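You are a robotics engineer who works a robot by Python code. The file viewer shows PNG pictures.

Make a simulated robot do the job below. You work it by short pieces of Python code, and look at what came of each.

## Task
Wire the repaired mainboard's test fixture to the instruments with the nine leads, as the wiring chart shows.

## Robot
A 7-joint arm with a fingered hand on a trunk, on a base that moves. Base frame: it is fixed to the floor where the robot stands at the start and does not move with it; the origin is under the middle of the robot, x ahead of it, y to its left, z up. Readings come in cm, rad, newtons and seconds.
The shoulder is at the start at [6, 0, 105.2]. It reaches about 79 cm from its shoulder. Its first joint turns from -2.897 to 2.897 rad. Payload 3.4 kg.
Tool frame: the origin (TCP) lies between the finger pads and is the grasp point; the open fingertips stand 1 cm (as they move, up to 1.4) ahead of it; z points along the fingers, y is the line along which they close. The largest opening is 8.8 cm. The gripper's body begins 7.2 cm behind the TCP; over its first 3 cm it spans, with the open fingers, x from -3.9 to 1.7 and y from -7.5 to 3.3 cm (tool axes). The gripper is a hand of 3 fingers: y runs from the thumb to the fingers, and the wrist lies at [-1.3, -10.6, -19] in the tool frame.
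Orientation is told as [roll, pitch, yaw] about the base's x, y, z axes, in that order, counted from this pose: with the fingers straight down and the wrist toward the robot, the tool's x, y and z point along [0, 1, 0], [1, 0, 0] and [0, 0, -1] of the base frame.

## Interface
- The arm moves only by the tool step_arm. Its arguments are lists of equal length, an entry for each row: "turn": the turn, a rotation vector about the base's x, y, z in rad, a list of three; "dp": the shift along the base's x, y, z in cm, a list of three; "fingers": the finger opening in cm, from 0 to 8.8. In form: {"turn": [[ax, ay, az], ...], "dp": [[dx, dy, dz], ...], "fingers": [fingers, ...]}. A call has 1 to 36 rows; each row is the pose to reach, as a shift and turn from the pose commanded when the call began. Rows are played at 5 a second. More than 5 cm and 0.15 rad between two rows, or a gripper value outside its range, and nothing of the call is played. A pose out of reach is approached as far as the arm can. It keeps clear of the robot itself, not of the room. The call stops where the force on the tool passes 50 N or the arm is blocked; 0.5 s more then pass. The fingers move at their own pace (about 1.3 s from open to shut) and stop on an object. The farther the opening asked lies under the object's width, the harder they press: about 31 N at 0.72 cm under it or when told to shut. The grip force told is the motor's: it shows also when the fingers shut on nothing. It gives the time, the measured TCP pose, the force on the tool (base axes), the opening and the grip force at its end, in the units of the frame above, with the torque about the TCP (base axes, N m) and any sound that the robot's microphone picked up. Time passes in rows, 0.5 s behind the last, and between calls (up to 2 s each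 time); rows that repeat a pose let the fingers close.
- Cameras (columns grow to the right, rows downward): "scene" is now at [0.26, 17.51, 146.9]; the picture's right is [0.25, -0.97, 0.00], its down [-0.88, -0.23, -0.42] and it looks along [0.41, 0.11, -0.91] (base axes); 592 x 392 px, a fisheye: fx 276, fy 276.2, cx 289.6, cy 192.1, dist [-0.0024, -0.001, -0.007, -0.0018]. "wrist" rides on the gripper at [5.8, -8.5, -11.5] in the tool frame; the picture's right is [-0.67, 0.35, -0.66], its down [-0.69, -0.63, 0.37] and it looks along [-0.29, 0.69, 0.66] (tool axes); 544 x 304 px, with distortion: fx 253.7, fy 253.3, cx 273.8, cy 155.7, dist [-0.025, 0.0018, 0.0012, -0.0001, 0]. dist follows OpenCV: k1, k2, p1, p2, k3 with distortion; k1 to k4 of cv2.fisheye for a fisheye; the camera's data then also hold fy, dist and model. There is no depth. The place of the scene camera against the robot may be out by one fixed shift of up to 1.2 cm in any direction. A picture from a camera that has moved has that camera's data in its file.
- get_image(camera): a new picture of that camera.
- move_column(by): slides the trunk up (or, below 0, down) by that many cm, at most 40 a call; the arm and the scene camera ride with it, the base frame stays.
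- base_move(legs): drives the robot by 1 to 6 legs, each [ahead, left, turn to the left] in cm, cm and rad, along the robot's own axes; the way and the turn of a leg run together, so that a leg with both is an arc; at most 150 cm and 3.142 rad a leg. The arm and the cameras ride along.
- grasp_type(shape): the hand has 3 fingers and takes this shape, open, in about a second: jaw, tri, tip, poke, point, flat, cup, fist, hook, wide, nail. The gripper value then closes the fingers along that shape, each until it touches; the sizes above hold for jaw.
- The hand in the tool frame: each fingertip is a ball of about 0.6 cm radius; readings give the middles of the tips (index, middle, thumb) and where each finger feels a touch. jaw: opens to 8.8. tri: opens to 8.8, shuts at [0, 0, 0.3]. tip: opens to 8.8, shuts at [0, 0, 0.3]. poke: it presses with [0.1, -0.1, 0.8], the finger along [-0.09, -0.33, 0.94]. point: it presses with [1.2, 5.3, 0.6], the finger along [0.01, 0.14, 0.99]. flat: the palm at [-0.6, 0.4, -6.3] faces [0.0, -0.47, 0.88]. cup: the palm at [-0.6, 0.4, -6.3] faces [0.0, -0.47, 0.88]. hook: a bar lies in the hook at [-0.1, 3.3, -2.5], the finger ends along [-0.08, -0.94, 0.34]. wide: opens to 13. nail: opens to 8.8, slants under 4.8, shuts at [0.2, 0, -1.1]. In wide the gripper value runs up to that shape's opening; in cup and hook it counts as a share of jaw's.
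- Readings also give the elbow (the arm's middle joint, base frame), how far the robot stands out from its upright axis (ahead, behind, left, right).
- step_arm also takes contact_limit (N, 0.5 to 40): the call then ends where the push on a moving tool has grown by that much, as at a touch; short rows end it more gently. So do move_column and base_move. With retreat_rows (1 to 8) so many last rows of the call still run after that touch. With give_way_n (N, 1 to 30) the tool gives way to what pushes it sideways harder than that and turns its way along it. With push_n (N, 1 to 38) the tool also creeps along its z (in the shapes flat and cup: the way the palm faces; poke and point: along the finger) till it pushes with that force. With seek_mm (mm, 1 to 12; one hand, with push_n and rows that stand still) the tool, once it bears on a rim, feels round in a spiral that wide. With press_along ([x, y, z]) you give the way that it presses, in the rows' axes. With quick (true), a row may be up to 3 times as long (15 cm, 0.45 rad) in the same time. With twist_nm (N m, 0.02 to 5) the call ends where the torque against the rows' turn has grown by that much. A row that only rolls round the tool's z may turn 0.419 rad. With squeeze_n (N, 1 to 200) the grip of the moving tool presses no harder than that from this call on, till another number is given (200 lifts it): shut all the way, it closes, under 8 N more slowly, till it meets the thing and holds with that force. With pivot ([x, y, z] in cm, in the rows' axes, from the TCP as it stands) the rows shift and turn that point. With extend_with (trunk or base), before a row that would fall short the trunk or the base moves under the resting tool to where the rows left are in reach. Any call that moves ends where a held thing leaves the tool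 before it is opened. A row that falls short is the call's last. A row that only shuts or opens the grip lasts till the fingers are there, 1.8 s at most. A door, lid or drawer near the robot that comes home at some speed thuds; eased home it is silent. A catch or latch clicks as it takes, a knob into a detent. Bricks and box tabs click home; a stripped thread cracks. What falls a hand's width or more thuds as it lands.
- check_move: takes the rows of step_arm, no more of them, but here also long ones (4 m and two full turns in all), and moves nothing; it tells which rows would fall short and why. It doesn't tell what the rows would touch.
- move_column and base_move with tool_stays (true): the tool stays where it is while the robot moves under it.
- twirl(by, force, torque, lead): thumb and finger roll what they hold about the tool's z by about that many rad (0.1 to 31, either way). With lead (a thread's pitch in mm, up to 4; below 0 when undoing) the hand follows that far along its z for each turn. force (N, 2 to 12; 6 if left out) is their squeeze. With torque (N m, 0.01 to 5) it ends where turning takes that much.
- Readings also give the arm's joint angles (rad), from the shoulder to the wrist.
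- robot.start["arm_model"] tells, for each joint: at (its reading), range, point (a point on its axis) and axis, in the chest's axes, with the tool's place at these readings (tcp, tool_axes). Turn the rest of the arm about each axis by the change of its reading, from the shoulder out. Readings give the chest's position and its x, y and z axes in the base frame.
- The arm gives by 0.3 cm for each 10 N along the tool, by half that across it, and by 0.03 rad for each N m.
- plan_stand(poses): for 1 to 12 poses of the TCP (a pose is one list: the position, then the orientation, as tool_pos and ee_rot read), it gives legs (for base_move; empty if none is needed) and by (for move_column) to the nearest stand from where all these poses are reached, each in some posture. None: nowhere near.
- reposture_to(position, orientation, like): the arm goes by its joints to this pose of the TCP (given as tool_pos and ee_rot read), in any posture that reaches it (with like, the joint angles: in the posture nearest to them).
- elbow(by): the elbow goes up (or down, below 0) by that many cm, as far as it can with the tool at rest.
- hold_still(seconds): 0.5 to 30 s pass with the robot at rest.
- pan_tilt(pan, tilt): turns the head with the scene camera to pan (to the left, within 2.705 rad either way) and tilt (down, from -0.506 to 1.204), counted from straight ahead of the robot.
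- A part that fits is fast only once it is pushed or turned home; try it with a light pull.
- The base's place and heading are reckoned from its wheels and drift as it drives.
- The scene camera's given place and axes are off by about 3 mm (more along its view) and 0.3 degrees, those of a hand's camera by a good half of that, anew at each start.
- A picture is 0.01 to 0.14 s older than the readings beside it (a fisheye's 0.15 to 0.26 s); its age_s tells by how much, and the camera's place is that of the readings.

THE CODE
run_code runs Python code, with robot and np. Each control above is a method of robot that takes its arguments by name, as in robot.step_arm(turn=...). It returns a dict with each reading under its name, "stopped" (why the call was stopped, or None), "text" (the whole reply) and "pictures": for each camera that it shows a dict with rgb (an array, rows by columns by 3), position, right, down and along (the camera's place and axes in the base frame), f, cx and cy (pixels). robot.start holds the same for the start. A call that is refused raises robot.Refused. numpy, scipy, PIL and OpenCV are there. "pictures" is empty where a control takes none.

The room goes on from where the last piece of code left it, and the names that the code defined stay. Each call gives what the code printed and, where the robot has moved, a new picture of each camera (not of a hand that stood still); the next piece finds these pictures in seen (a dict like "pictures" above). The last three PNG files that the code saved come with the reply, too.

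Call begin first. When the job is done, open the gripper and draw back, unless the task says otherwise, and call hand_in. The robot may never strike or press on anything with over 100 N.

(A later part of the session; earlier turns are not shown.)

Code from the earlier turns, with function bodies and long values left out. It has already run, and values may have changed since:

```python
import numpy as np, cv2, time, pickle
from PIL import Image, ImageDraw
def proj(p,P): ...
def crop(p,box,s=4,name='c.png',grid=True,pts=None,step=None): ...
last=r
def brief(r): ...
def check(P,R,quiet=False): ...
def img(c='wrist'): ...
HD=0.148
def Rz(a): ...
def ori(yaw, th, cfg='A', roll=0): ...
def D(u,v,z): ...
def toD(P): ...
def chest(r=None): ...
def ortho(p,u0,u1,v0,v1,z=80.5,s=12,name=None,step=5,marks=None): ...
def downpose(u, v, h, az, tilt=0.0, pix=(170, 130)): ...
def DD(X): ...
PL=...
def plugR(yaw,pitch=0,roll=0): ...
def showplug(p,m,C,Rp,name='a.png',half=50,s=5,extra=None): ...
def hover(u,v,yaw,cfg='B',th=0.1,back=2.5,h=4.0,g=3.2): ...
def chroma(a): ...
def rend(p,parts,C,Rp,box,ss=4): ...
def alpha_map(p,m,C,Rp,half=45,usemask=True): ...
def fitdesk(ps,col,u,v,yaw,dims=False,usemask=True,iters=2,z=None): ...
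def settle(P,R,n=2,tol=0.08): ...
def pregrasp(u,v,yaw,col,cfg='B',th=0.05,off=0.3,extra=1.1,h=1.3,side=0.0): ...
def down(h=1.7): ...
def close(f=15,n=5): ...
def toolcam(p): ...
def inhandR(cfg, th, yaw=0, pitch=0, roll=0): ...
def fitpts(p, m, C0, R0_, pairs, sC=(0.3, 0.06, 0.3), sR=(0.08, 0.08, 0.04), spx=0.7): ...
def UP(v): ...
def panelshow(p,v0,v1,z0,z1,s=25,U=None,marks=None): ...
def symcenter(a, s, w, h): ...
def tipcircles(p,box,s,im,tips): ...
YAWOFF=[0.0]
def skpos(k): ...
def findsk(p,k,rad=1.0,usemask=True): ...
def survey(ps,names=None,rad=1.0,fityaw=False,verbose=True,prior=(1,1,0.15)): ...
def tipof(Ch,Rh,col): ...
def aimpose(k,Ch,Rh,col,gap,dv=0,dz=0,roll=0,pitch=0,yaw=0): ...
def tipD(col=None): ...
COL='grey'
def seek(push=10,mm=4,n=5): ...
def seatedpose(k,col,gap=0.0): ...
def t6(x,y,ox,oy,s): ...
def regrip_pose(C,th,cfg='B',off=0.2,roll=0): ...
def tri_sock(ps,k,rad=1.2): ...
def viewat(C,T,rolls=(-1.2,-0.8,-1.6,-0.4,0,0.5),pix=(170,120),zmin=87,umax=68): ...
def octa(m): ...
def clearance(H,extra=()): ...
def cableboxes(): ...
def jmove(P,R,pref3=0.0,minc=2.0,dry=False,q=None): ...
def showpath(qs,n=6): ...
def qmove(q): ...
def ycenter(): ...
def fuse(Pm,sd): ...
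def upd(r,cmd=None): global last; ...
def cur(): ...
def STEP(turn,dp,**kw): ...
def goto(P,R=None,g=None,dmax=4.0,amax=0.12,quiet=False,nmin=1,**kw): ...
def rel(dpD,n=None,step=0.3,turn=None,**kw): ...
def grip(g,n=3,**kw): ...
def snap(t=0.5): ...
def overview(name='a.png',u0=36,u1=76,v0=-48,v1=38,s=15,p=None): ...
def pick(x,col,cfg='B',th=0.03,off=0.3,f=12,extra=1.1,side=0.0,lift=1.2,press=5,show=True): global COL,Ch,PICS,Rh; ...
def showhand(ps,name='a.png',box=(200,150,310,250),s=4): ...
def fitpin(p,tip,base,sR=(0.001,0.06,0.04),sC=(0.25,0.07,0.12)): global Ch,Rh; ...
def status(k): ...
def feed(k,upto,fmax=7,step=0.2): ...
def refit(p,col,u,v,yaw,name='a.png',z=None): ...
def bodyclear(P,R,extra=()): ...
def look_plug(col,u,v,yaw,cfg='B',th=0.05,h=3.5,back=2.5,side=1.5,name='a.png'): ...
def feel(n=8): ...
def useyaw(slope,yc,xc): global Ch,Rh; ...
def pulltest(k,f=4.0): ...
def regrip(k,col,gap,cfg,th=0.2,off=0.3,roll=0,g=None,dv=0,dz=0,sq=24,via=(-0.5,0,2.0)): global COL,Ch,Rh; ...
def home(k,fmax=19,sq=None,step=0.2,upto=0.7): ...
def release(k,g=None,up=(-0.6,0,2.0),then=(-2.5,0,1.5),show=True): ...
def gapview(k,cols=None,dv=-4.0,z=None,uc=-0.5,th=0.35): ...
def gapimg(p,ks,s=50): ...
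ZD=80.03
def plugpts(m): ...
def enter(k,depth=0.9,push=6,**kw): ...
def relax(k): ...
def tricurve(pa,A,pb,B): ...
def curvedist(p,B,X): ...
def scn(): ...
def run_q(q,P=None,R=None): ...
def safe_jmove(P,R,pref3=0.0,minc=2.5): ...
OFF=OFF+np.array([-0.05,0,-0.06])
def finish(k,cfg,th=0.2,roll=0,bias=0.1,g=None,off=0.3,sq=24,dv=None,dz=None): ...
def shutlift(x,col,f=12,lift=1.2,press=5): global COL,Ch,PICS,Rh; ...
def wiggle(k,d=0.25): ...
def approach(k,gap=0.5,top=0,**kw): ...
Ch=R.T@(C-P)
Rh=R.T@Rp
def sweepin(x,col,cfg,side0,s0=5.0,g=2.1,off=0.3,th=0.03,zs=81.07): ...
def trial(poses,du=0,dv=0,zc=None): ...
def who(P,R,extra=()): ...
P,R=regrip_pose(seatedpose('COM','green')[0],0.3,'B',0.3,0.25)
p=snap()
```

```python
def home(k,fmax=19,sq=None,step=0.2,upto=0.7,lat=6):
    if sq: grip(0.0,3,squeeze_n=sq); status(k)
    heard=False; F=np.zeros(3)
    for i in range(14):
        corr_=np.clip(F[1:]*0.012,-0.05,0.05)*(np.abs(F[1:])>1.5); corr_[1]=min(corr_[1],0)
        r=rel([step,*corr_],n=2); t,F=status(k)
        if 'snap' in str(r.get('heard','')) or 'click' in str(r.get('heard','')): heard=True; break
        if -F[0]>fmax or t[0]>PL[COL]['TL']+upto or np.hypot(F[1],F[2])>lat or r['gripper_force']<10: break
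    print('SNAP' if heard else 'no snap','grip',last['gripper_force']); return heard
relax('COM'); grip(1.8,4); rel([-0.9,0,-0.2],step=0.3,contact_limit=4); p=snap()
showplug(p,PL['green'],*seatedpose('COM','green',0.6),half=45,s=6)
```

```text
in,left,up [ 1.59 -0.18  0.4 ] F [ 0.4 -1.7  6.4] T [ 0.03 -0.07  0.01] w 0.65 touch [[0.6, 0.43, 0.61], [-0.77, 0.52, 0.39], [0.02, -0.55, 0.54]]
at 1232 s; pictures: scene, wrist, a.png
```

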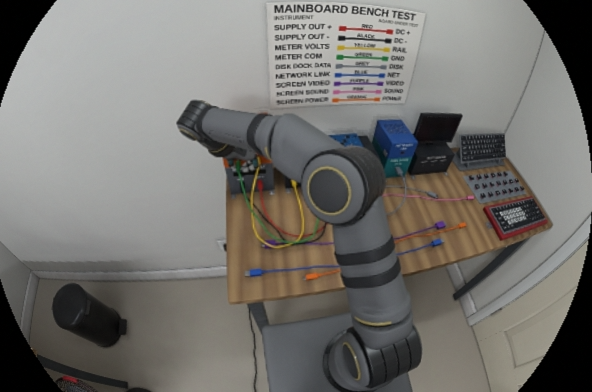

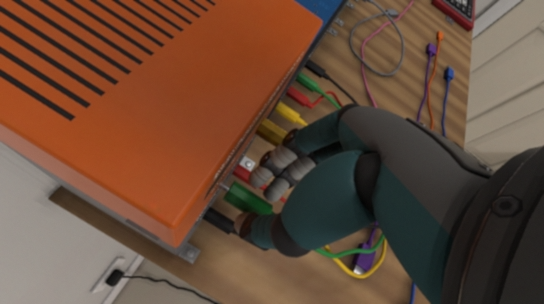

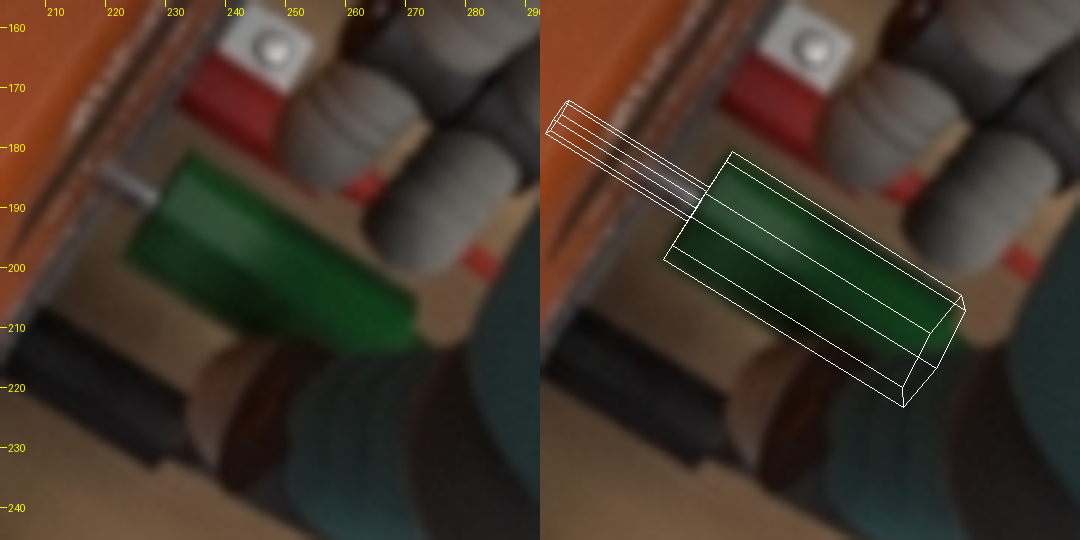

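```python
regrip('COM','green',0.65,'B',th=0.22,off=0.15,roll=0.25,g=1.8,dv=-0.08,dz=-0.15,via=None); print(last['gripper_force'],last['fingertips'])
ok=home('COM')
```

```text
Ch [ 0.167 -0.07   0.291]
  in,left,up [ 0.95 -0.1  -0.15] F [2.2 1.1 1.1] T [-0.03 -0.05  0.03] w 0.71 touch [[0.71, 0.58, 0.22], [-1.09, 0.45, 0.26], [0.03, -0.75, 0.21]]  
23.9 [[0.66, 0.77, 0.3], [-1.02, 0.8, 0.33], [-0.02, -1.11, 0.18]]
  in,left,up [ 1.17 -0.15 -0.15] F [0.8 1.7 1.3] T [ 0.02 -0.05  0.06] w 0.8 touch [[0.14, 0.48, 0.27], [-1.01, 0.57, 0.27], [-0.16, -0.74, 0.13]]  
  in,left,up [ 1.3  -0.04 -0.04] F [-3.9  0.5  0.5] T [ 0.03 -0.02  0.01] w 0.8 touch [[0.07, 0.47, 0.28], [-0.95, 0.55, 0.24], [-0.25, -0.77, 0.22]]  
  in,left,up [ 1.32 -0.12 -0.04] F [-6.3 -0.6  0. ] T [ 0.01 -0.01 -0.03] w 0.8 touch [[0.08, 0.65, 0.28], [-0.95, 0.53, 0.17], [-0.44, -0.8, 0.09]]  
  in,left,up [ 1.53  0.01 -0.13] F [-5.3 -1.1  1.5] T [-0.   -0.02 -0.01] w 0.91 touch [[0.09, 0.5, 0.35], [-1.07, 0.54, 0.11], [-0.38, -0.79, 0.13]]  
  in,left,up [ 1.61  0.03 -0.16] F [-7.1 -1.2  0.6] T [-0.02  0.02 -0.01] w 0.92 touch [[0.11, 0.5, 0.29], [-1.05, 0.5, 0.24], [-0.41, -0.75, 0.09]]  
  in,left,up [ 1.82 -0.11 -0.14] F [-10.1  -1.9   0.2] T [ 0.03  0.02 -0.07] w 0.92 touch [[0.1, 0.5, 0.29], [-1.17, 0.48, 0.21], [-0.46, -0.76, 0.2]]  
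  in,left,up [ 1.99 -0.19 -0.18] F [-9.5 -1.2  0.5] T [ 0.01  0.03 -0.01] w 0.87 touch [[0.09, 0.5, 0.32], [-1.12, 0.5, 0.17], [-0.6, -0.75, 0.09]]  
  in,left,up [ 2.04 -0.17 -0.19] F [-11.8  -1.8   0.4] T [-0.01 -0.01 -0.06] w 0.71 touch [[0.68, 0.48, 0.33], [-0.95, 0.44, 0.13], [-0.41, -0.81, 0.2]] snap 
SNAP grip 24.4
at 1243 s; pictures: scene, wrist
```

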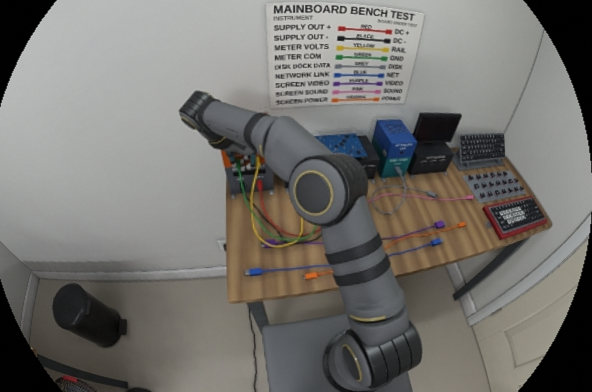

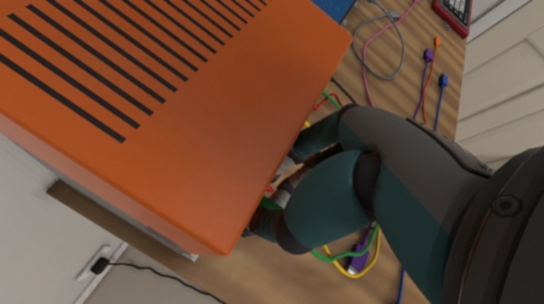

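```python
pulltest('COM'); p=release('COM',g=1.8,up=(-0.8,-0.4,1.8),then=(-2.0,0,1.5))
```

```text
in,left,up [ 1.7  -0.14 -0.19] F [4.6 1.9 0.4] T [ 0.02 -0.04 -0.04] w 0.62 touch [[0.86, 0.6, 0.29], [-0.95, 0.52, 0.14], [-0.04, -0.69, 0.07]]  
  in,left,up [ 1.81 -0.15 -0.18] F [ 0.6  0.  -0.2] T [-0.03 -0.01  0.04] w 1.71 touch None
at 1253 s; pictures: scene, wrist, a.png
```

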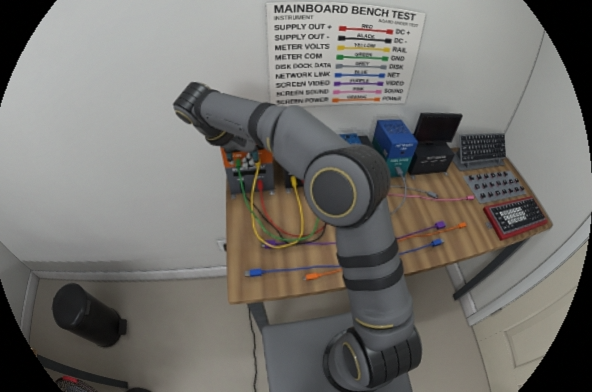

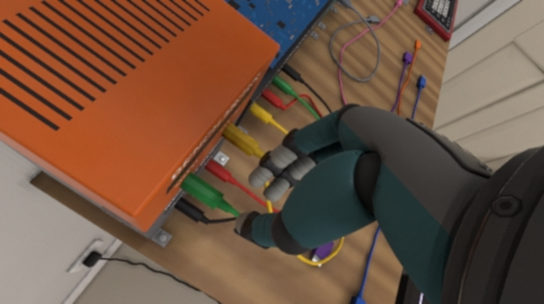

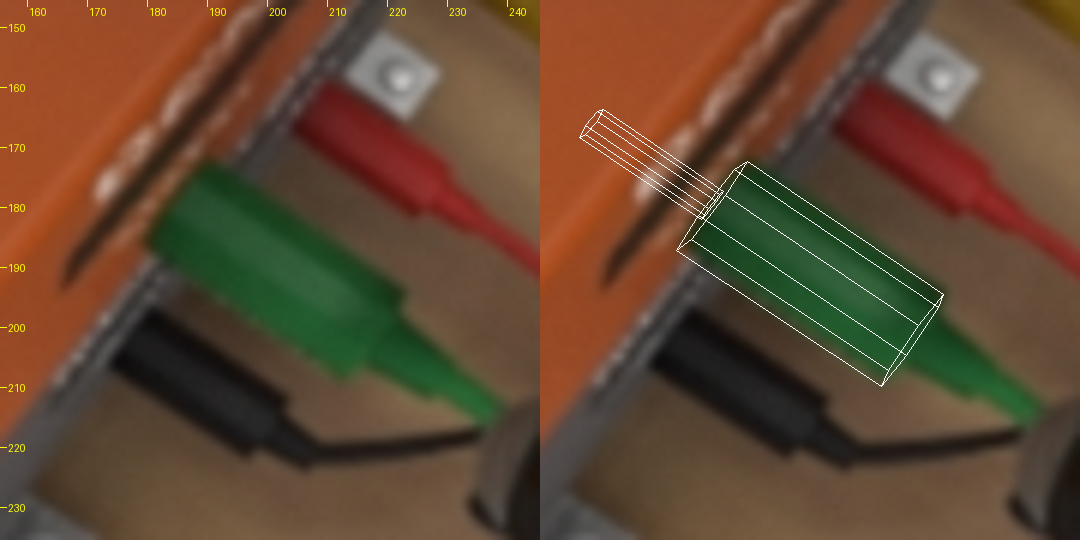

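```python
rel([-6,-2,6],step=2,contact_limit=5)
P,R=downpose(52,16,114,-0.8,)
safe_jmove(P,R); p1=snap()
a=ortho(p1,38,74,-22,34,z=80.5,s=18)
P,R=downpose(52,-22,114,-0.8)
safe_jmove(P,R); p2=snap()
b=ortho(p2,38,74,-50,6,z=80.5,s=18); a.save('a.png'); b.save('b.png'); overview('c.png')
```

```text
at [50.6 18.5 98.7] [-0.176, -0.456, 0.017, 2.29, 0.127, 0.993, 1.712]
  at [ 50.4 -19.5  98.7] [0.909, 0.223, -0.091, 1.604, 0.365, 1.306, 0.478]
at 1263 s; pictures: scene, wrist, a.png, b.png, c.png
```

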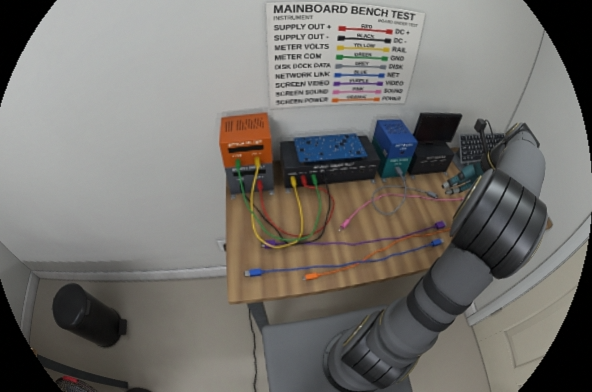

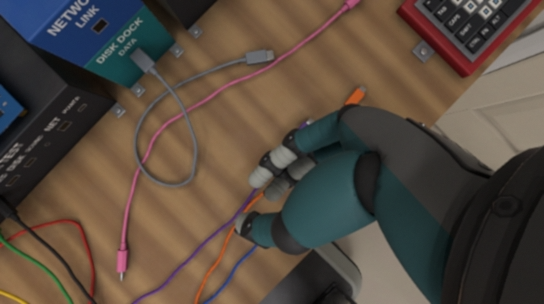

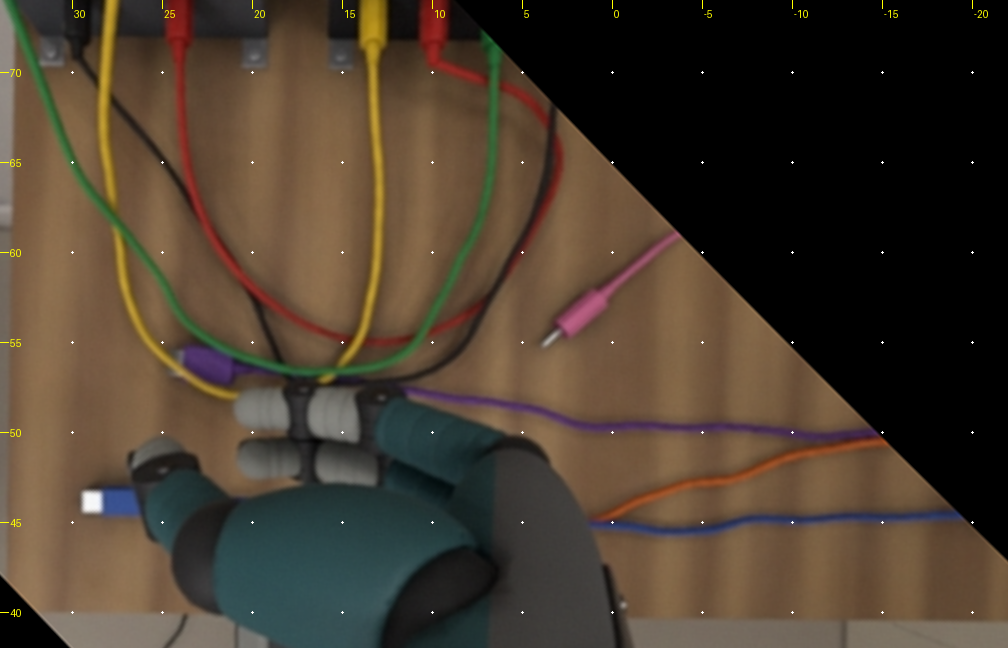

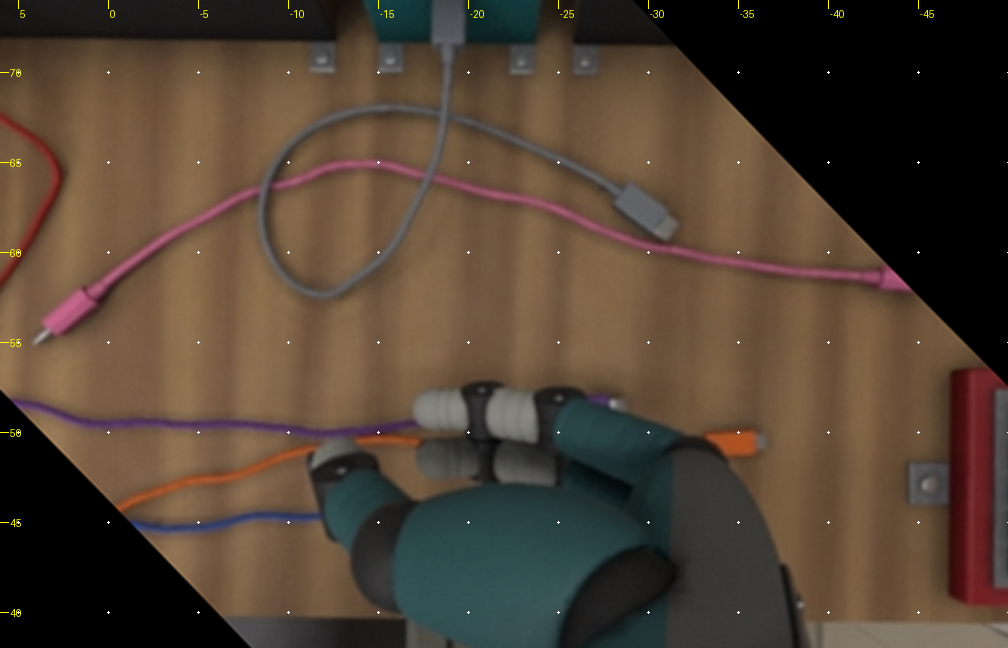

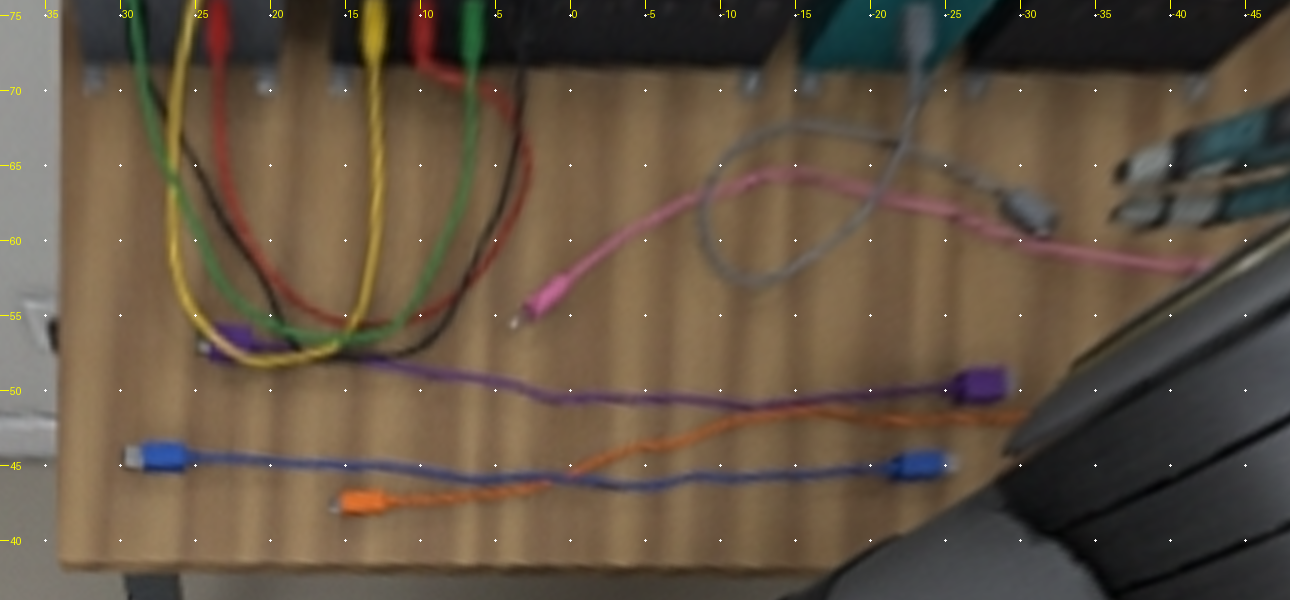

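```python
cp,cR=chest(); print(toD(cp),np.arctan2(cR[1,0],cR[0,0])-HD)
P,R=downpose(52,0,116,-0.8); safe_jmove(P,R)
r=upd(robot.base_move(legs=[[-4.5,0,0],[0,-20.2,0]])); print(r['stopped'],toD(chest()[0]))
r=upd(robot.move_column(by=-5)); cp,cR=chest(); print(toD(cp),np.arctan2(cR[1,0],cR[0,0])-HD)
```

```text
[15.157  7.74  98.17 ] -0.0014785210630033907
  at [ 50.5   2.5 100.7] [0.463, -0.368, -0.012, 2.161, 0.29, 1.176, 1.012]
None [ 10.609 -12.663  98.16 ]
[ 10.666 -12.621  93.18 ] -0.0013795955238786461
at 1269 s; pictures: scene, wrist
```

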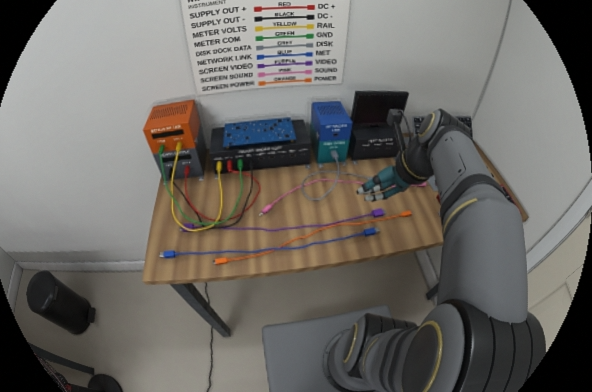

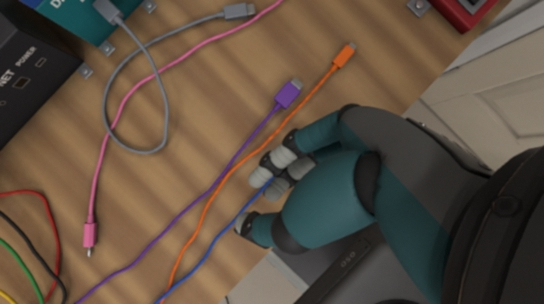

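```python
SV=[]
for tgt,yaw,th in (((60,-38,89),0.25,0.55),((60,-30,89),-0.5,0.55),((60,-16,90),0.2,0.55),((61,-6,90),-0.4,0.55),((61,-10,90),0.6,0.55)):
    P,R=D(*tgt),ori(yaw,th,'B')
    try:
        if not SV: safe_jmove(P,R)
        else:
            c=check(P,R,True)['text']
            if 'every row' in c and bodyclear(P,R)>2: goto(P,R,quiet=True,contact_limit=6)
            else: print('skip',tgt,c[:80]); continue
        SV.append(snap())
    except RuntimeError as e: print(tgt,e)
free=['VIDEO','DISK','SOUND','NET','POWER','LINK','sSOUND','sPOWER','sVIDEO']
xs=survey(SV,free,rad=1.0,fityaw=True); print(OFF,YAWOFF)
```

```text
at [ 60.  -38.2  89.1] [0.483, 0.14, -0.051, 2.005, -0.613, 0.225, 1.524]
   0 sPOWER [-0.08  0.29] 0.97 [0.  0.2]
   0 sVIDEO [0.01 0.29] 0.97 [0.2 0.1]
   1 sSOUND [0.06 0.51] 0.97 [0.  0.9]
   1 sPOWER [0.16 0.5 ] 0.97 [-0.2  0.8]
   1 sVIDEO [0.27 0.5 ] 0.97 [-0.2  0.8]
   2 POWER [-0.12  0.39] 0.97 [-0.1  0.9]
   2 LINK [0.11 0.14] 0.99 [ 0.2 -0.6]
   2 sSOUND [0.4  0.29] 0.97 [ 0.7 -0.6]
   2 sPOWER [0.46 0.26] 0.95 [ 0.5 -0.6]
   2 sVIDEO [0.56 0.28] 0.93 [ 0.6 -0.5]
   3 SOUND [0.05 0.53] 0.97 [-0.1  0.4]
   3 NET [0.1  0.51] 0.97 [-0.4  0.7]
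   3 POWER [0.18 0.5 ] 0.97 [-0.5  0.6]
   3 LINK [0.38 0.21] 0.94 [-0.8 -0.6]
   4 DISK [-0.13  0.3 ] 0.98 [0.9 0.2]
   4 SOUND [-0.05  0.29] 0.98 [1.1 0.1]
   4 NET [-0.02  0.28] 0.98 [0.7 0. ]
   4 POWER [0.04 0.28] 0.98 [0.7 0. ]
   4 LINK [0.23 0.08] 0.97 [ 1.1 -0.8]
   4 sVIDEO [0.69 0.21] 0.91 [ 1.3 -0.5]
survey shift [ 0.273 -0.135 -0.043 -0.   ] 20
[-0.09  0.29 -0.04] [0.002]
at 1290 s; pictures: scene, wrist
```

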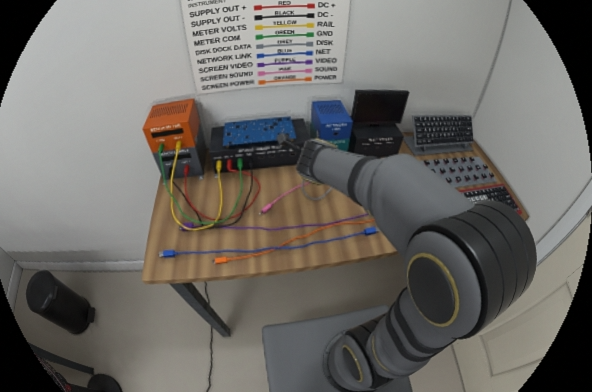

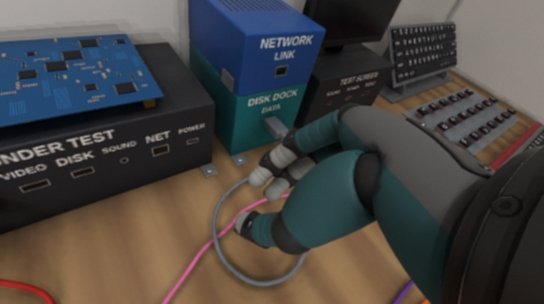

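```python
OFF=OFF+xs[:3]; print(OFF)
rel([-5,-5,5],step=2,contact_limit=5)
R=ori(-np.pi/2,0.05,'A'); P=D(49.7,-25,91)
safe_jmove(P,R); grip(2.8,2)
x,p=look_plug('purple',51.2,-27,-1.5,'A',back=0)
```

```text
[ 0.183  0.155 -0.083]
  at [ 49.8 -25.1  91. ] [0.452, -0.29, -0.054, 2.265, 0.442, 0.614, -0.82]
clear 9.1
fit [ 51.036 -26.67   -1.51 ] 0.011 [0.368, -0.117, -0.227, 2.325, 0.731, 0.49, -1.26]
at 1302 s; pictures: scene, wrist, a.png
```

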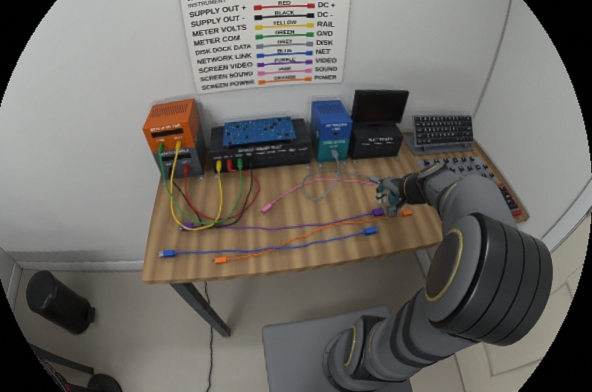

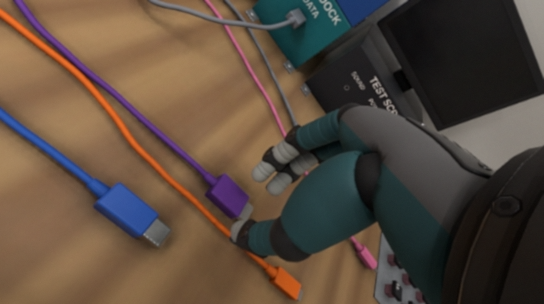

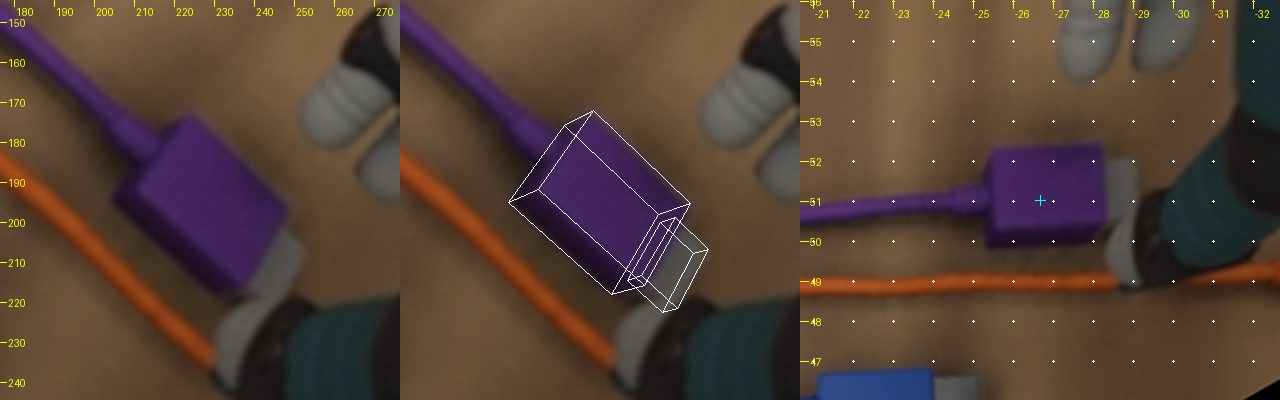

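```python
x=[51.04,-26.67,-1.51]
c,a,R=sweepin(x,'purple','A',0.3,s0=4.2,g=2.8)
goto(D(*(c-a*0.15),81.05),R,dmax=0.3,quiet=True,contact_limit=4); brief(last); p2=snap()
showplug(p2,PL['purple'],D(x[0],x[1],ZD+0.5),plugR(x[2]),half=45,s=5)
```

```text
landed 80.94 [[1.12, 0.73, 0.99], None, [0.27, -1.02, 0.93]]
t 1317.4 pos [68.85, -14.73, 81.04] rot [-0.034, -0.001, 0.214] F [-0.8, -0.4, 0.1] T [-0.02, -0.01, 0.02] w 2.84 gf 0.1 stop None
    joint angles: [0.356, 0.009, -0.211, 2.332, 0.984, 0.417, -1.487]
    joints allow a turn about the tool's z of: [0.175, -3.316]
at 1318 s; pictures: scene, wrist, b.png, a.png
```

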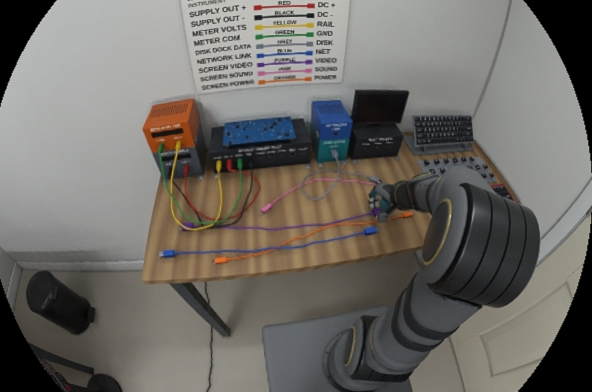

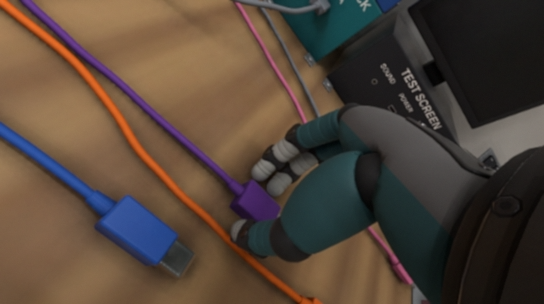

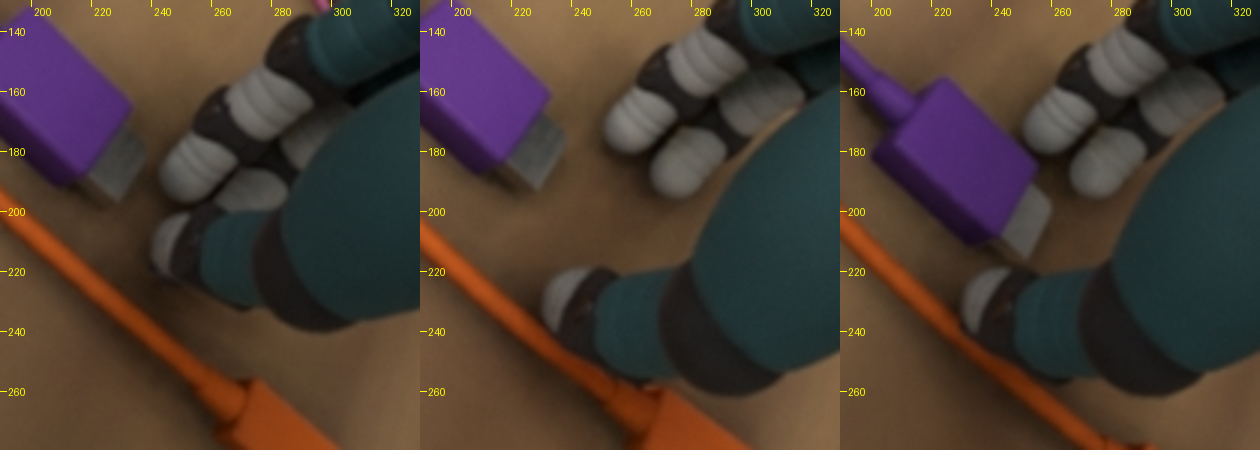

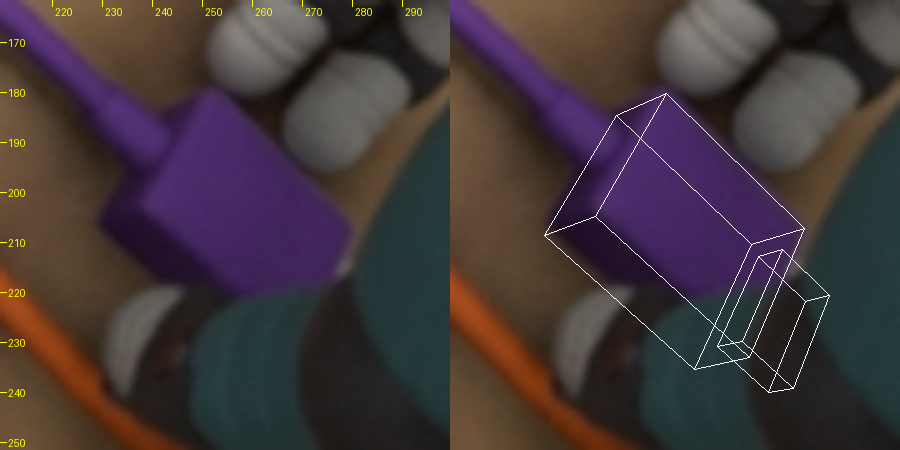

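```python
pc=shutlift(x,'purple',f=12)
def overview(name='a.png',u0=36,u1=76,v0=-48,v1=38,s=15,p=None):
    p=p or img('scene'); q=dict(p); q['position']=np.array(p['position'])+Rz(HD)@np.array([-0.9,0.8,0])
    return ortho(q,u0,u1,v0,v1,name=name,s=s)
ims=[]
for tgt in ((51,-28,84),(48,-34,86),(46,-41,88)):
    goto(D(*tgt),ori(-1.6,0.03,'A'),dmax=0.8,contact_limit=3); ims.append(np.array(overview(None,40,68,-6,32,s=14)))
Image.fromarray(np.hstack(ims)).save('b.png')
```

```text
pressed z 81.04 [-0.19, 0.21, 5.17] [[1.09, 1.97, 1.05], None, None]
shut w 1.52 12.3 [1.45, 0.73, 4.7] [[0.86, 0.96, 0.61], [-0.78, 0.92, 0.31], [-0.03, -1.07, 0.2]] [[0.82, 1.09, 0.25], [-0.85, 1.15, 0.32], [-0.01, -1.45, 0.14]]
by desk fit [-0.024 -0.144  0.518]
lifted w 1.51 11.8 [[0.81, 0.87, 0.29], [-0.83, 0.95, 0.27], [0.05, -1.05, 0.22]] [[0.82, 1.09, 0.25], [-0.85, 1.15, 0.32], [-0.01, -1.45, 0.14]] None
at [ 51.03 -28.05  83.92] q [0.374, -0.056, -0.209, 2.292, 0.754, 0.435, -1.187] F [-0.2 -0.3 -0.6] w 1.51
at [ 48.02 -34.04  86.05] q [0.471, -0.051, -0.332, 2.206, 0.747, 0.607, -1.325] F [ 0.2 -0.2  0. ] w 1.51
at [ 45.92 -41.06  87.97] q [0.576, 0.08, -0.436, 2.002, 0.791, 0.815, -1.475] F [ 0.3  0.1 -0.3] w 1.4
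at 1332 s; pictures: scene, wrist, a.png, b.png
```

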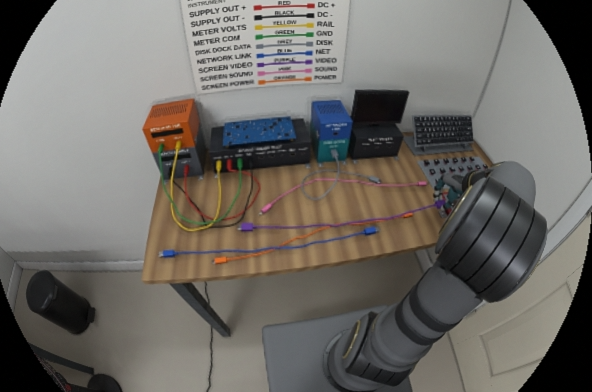

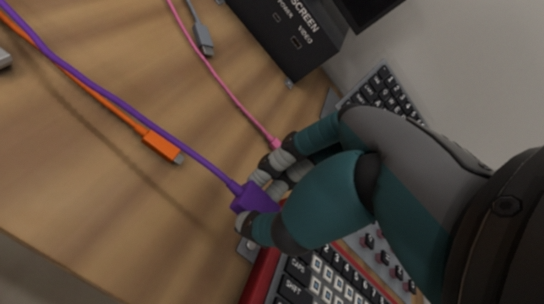

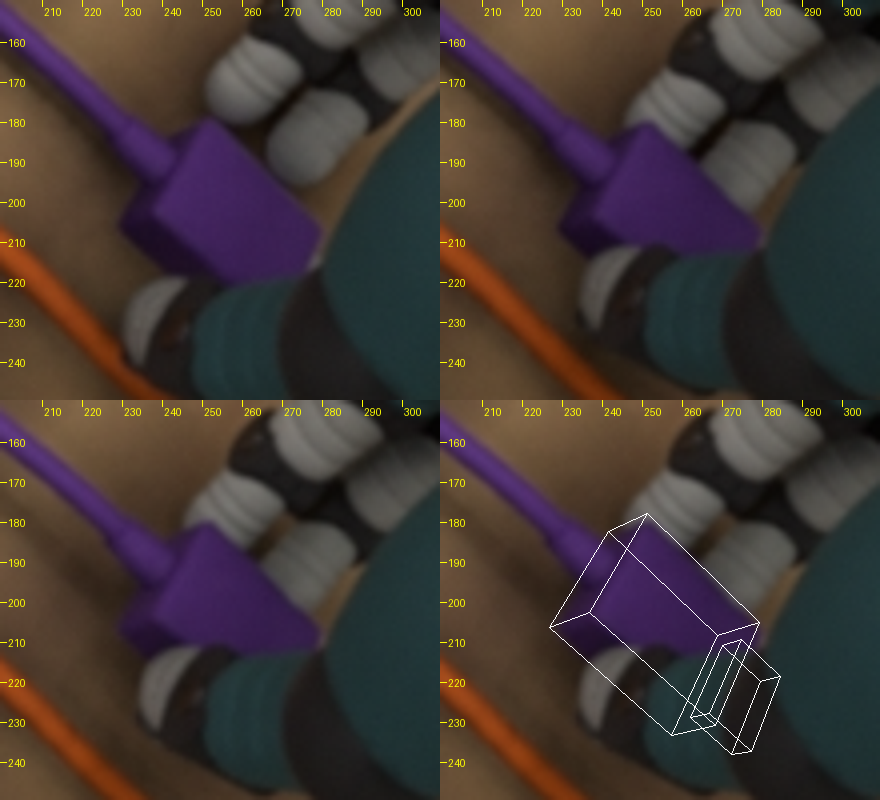

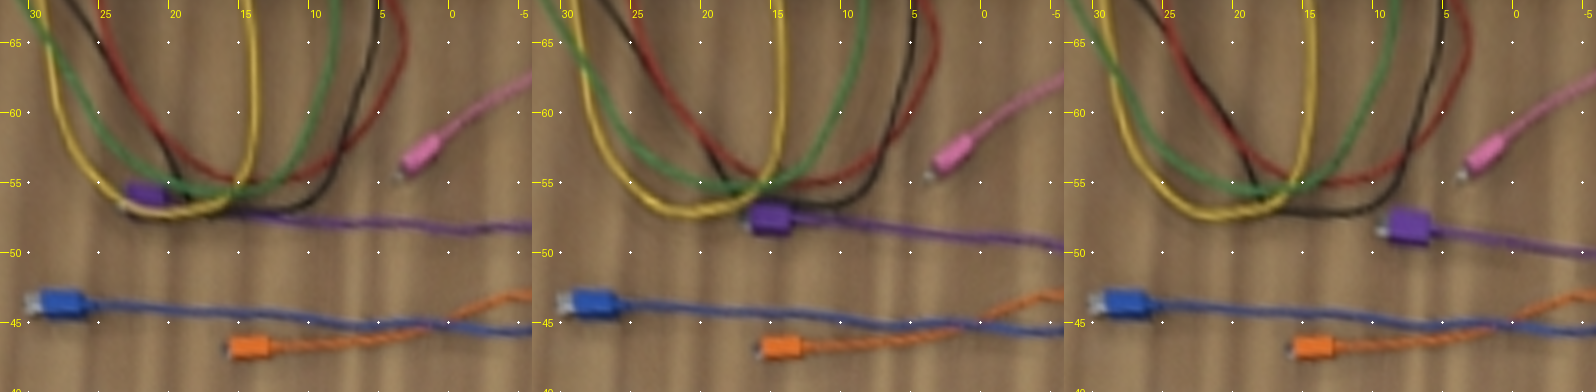

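```python
def putdown(u,v,yaw,cfg,th=0.03,g=None):
    R=ori(yaw,th,cfg)
    goto(D(u,v,82.2),R,dmax=1.0,quiet=True,contact_limit=4)
    r=rel([0,0,-1.5],step=0.15,contact_limit=2); print('down z',round(cur()[0][2],2),bool(r['stopped']))
    grip(g or PL[COL]['W']+0.8,4); p=snap(); rel([0,0,4],step=0.8,contact_limit=4); return snap()
goto(D(49,-45,88.5),ori(-1.57,0.03,'A'),dmax=0.8,contact_limit=3)
goto(D(53.5,-42.5,86),ori(-1.5,0.03,'A'),dmax=0.8,contact_limit=3)
p=putdown(53.8,-42.3,-1.5,'A'); rel([-2,3,5],step=2); overview('a.png')
```

```text
at [ 49.03 -44.94  88.51] q [0.611, 0.274, -0.429, 1.754, 0.841, 0.918, -1.473] F [-0.4 -0.   0.1] w 1.4
at [ 53.58 -42.56  85.89] q [0.564, 0.36, -0.365, 1.723, 0.885, 0.853, -1.489] F [0.  0.2 0. ] w 1.52
down z 81.07 True
at 1350 s; pictures: scene, wrist, a.png
```

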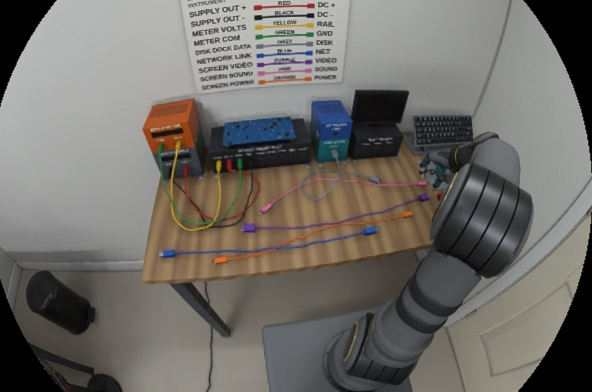

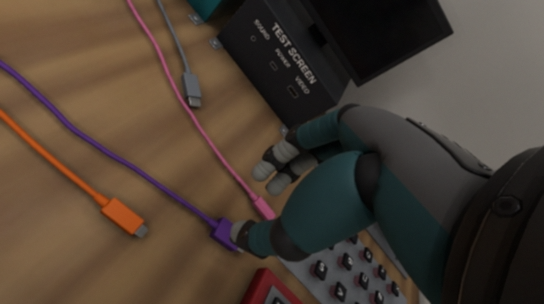

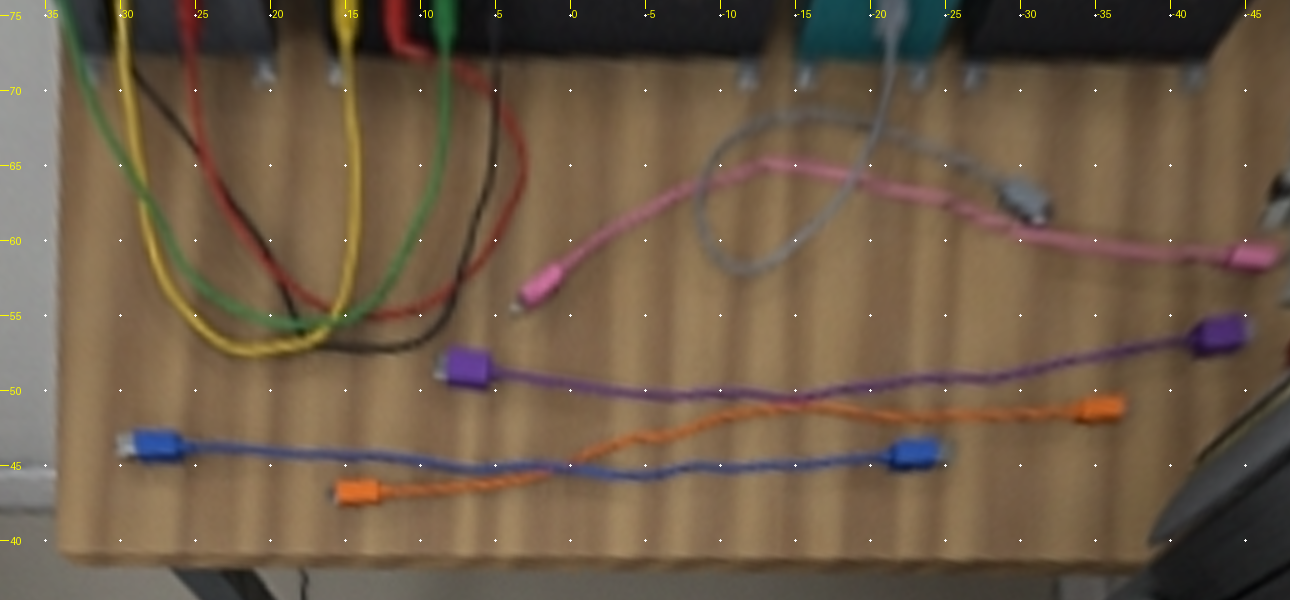

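```python
R=ori(1.45,0.05,'B'); P=D(50,4,92)
print(trial([(D(51.4,6.5,81),ori(1.45,0.03,'B')),(D(49.7,4.5,84.5),R),(P,R)]))
safe_jmove(P,R)
x,p=look_plug('purple',51.4,6.8,1.45,'B')
```

```text
[(0.31, 0.51), (0.24, 0.55), (0.38, 0.74)]
  at [49.8  4.  92. ] [-0.538, -0.23, 0.068, 2.182, -0.553, 0.737, 1.073]
clear 9.0
fit [51.287  6.424  1.425] 0.022 [-0.48, -0.101, 0.145, 2.323, -0.801, 0.534, 1.388]
at 1358 s; pictures: scene, wrist, a.png
```

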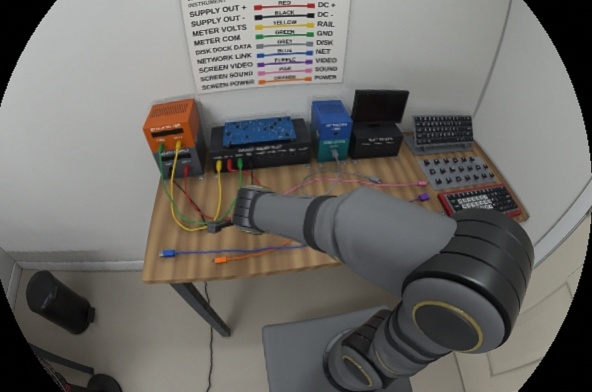

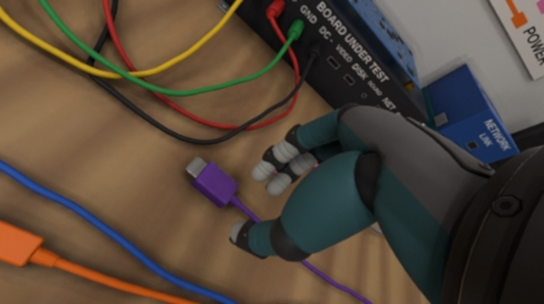

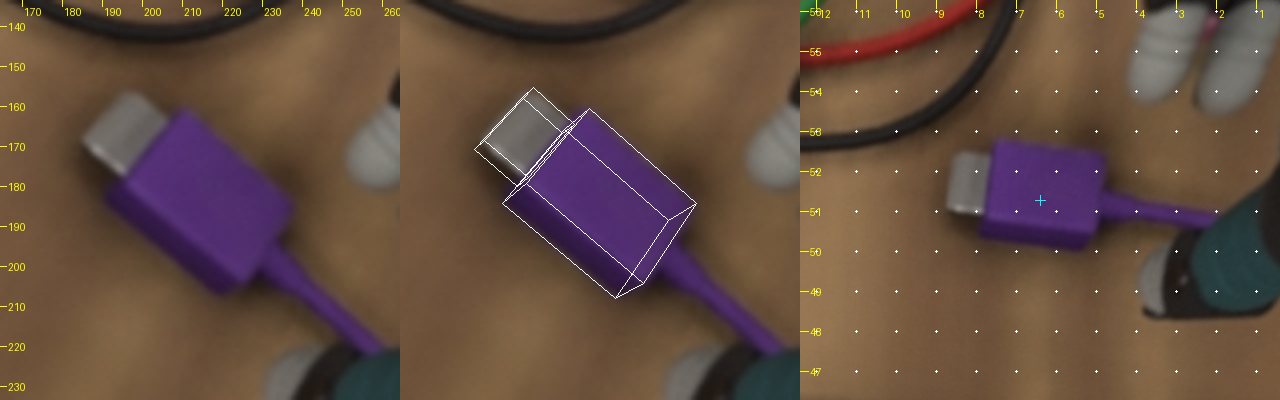

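```python
pc=pick([51.3,6.4,1.425],'purple','B',th=0.08,f=15,extra=0.9,off=0.3)
```

```text
t 1359.4 pos [64.15, 17.77, 82.34] rot [0.081, 0.002, 0.003] F [-0.1, 0.4, -0.2] T [-0.03, -0.02, 0.0] w 2.76 gf 0.1 stop None
    joint angles: [-0.473, 0.021, 0.164, 2.274, -0.927, 0.494, 1.567]
    joints allow a turn about the tool's z of: [2.967, -0.349]
down: z 81.1 [None, [-1.1, 1.84, 1.02], None] True
pressed z 81.04 [1.12, -1.04, 3.11] [None, [-1.09, 1.82, 1.03], None]
shut w 1.59 15.1 [1.09, 0.05, 3.86] [[0.62, 1.03, 0.24], [-0.8, 1.14, 0.43], [-0.02, -0.99, 0.16]] [[0.68, 1.3, 0.33], [-0.72, 1.38, 0.34], [0.0, -1.38, 0.2]]
by desk fit [ 0.194 -0.05   0.558]
lifted w 1.57 14.9 [[0.78, 1.02, 0.31], [-0.7, 1.07, 0.26], [0.02, -0.94, 0.23]] [[0.68, 1.42, 0.36], [-0.72, 1.38, 0.34], [0.04, -1.23, 0.25]] None
at 1368 s; pictures: scene, wrist, a.png
```

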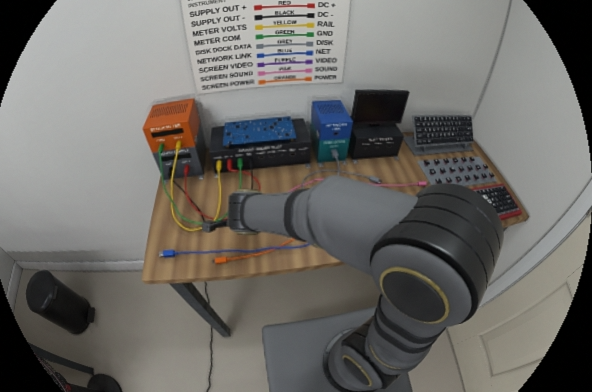

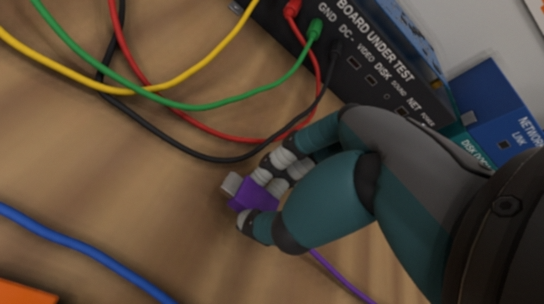

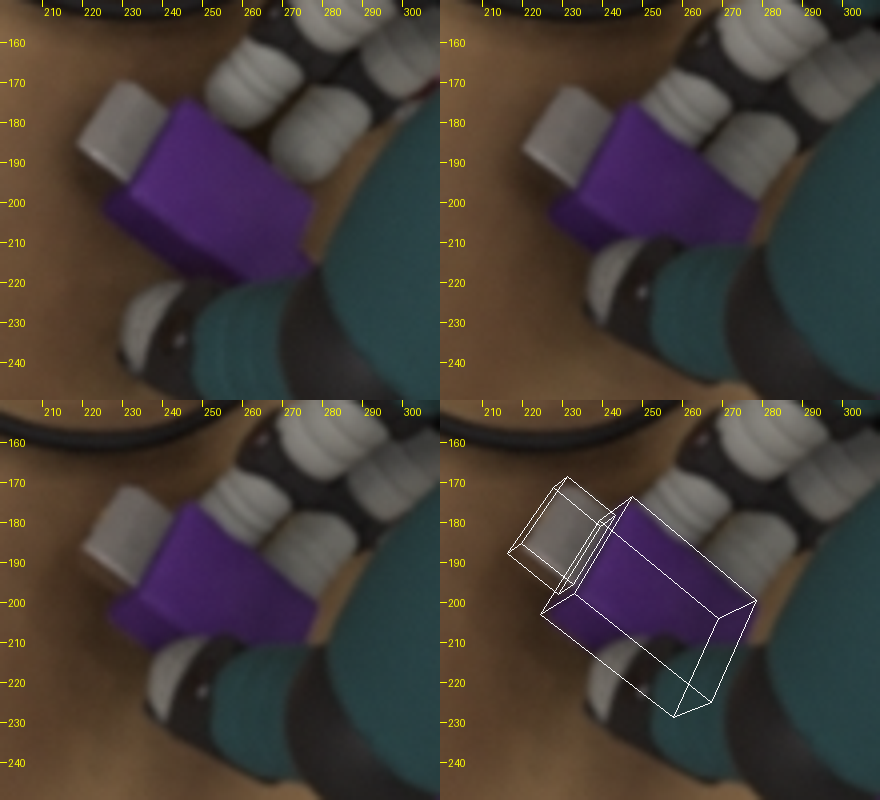

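```python
rel([0,0,5],step=1,contact_limit=4)
goto(D(57,4,91),ori(0.7,0.08,'B'),dmax=2,amax=0.1)
P,R=aimpose('VIDEO',Ch,Rh,COL,3.5,dz=2.5); print(check(P,R,True)['text'][:40]); goto(P,R,dmax=1.5,amax=0.1,contact_limit=4)
sl=feel(6); p=snap(); showhand([p],'a.png',box=(205,155,295,235),s=8)
crop(p,(130,90,300,240),5,'b.png',pts=[proj(p,DD(skpos(k)))[0] for k in ('VIDEO','DISK','SOUND')])
```

```text
at [57.03  4.02 90.86] q [-0.485, 0.211, 0.166, 1.737, -0.733, 1.19, 1.826] F [ 0.8  0.4 -0.5] w 1.62
every row is in reach
fingertips at the 
at [66.01  1.55 87.63] q [-0.478, 0.831, 0.033, 0.904, -0.623, 1.676, 2.124] F [ 0.6 -0.7 -0.1] w 1.62
feel [[0.71, 0.98, 0.3], [-0.79, 1.02, 0.3], [0.0, -1.02, 0.17]] dy/dx -0.022 yc -0.01 gap 2.02
at 1381 s; pictures: scene, wrist, a.png, b.png
```

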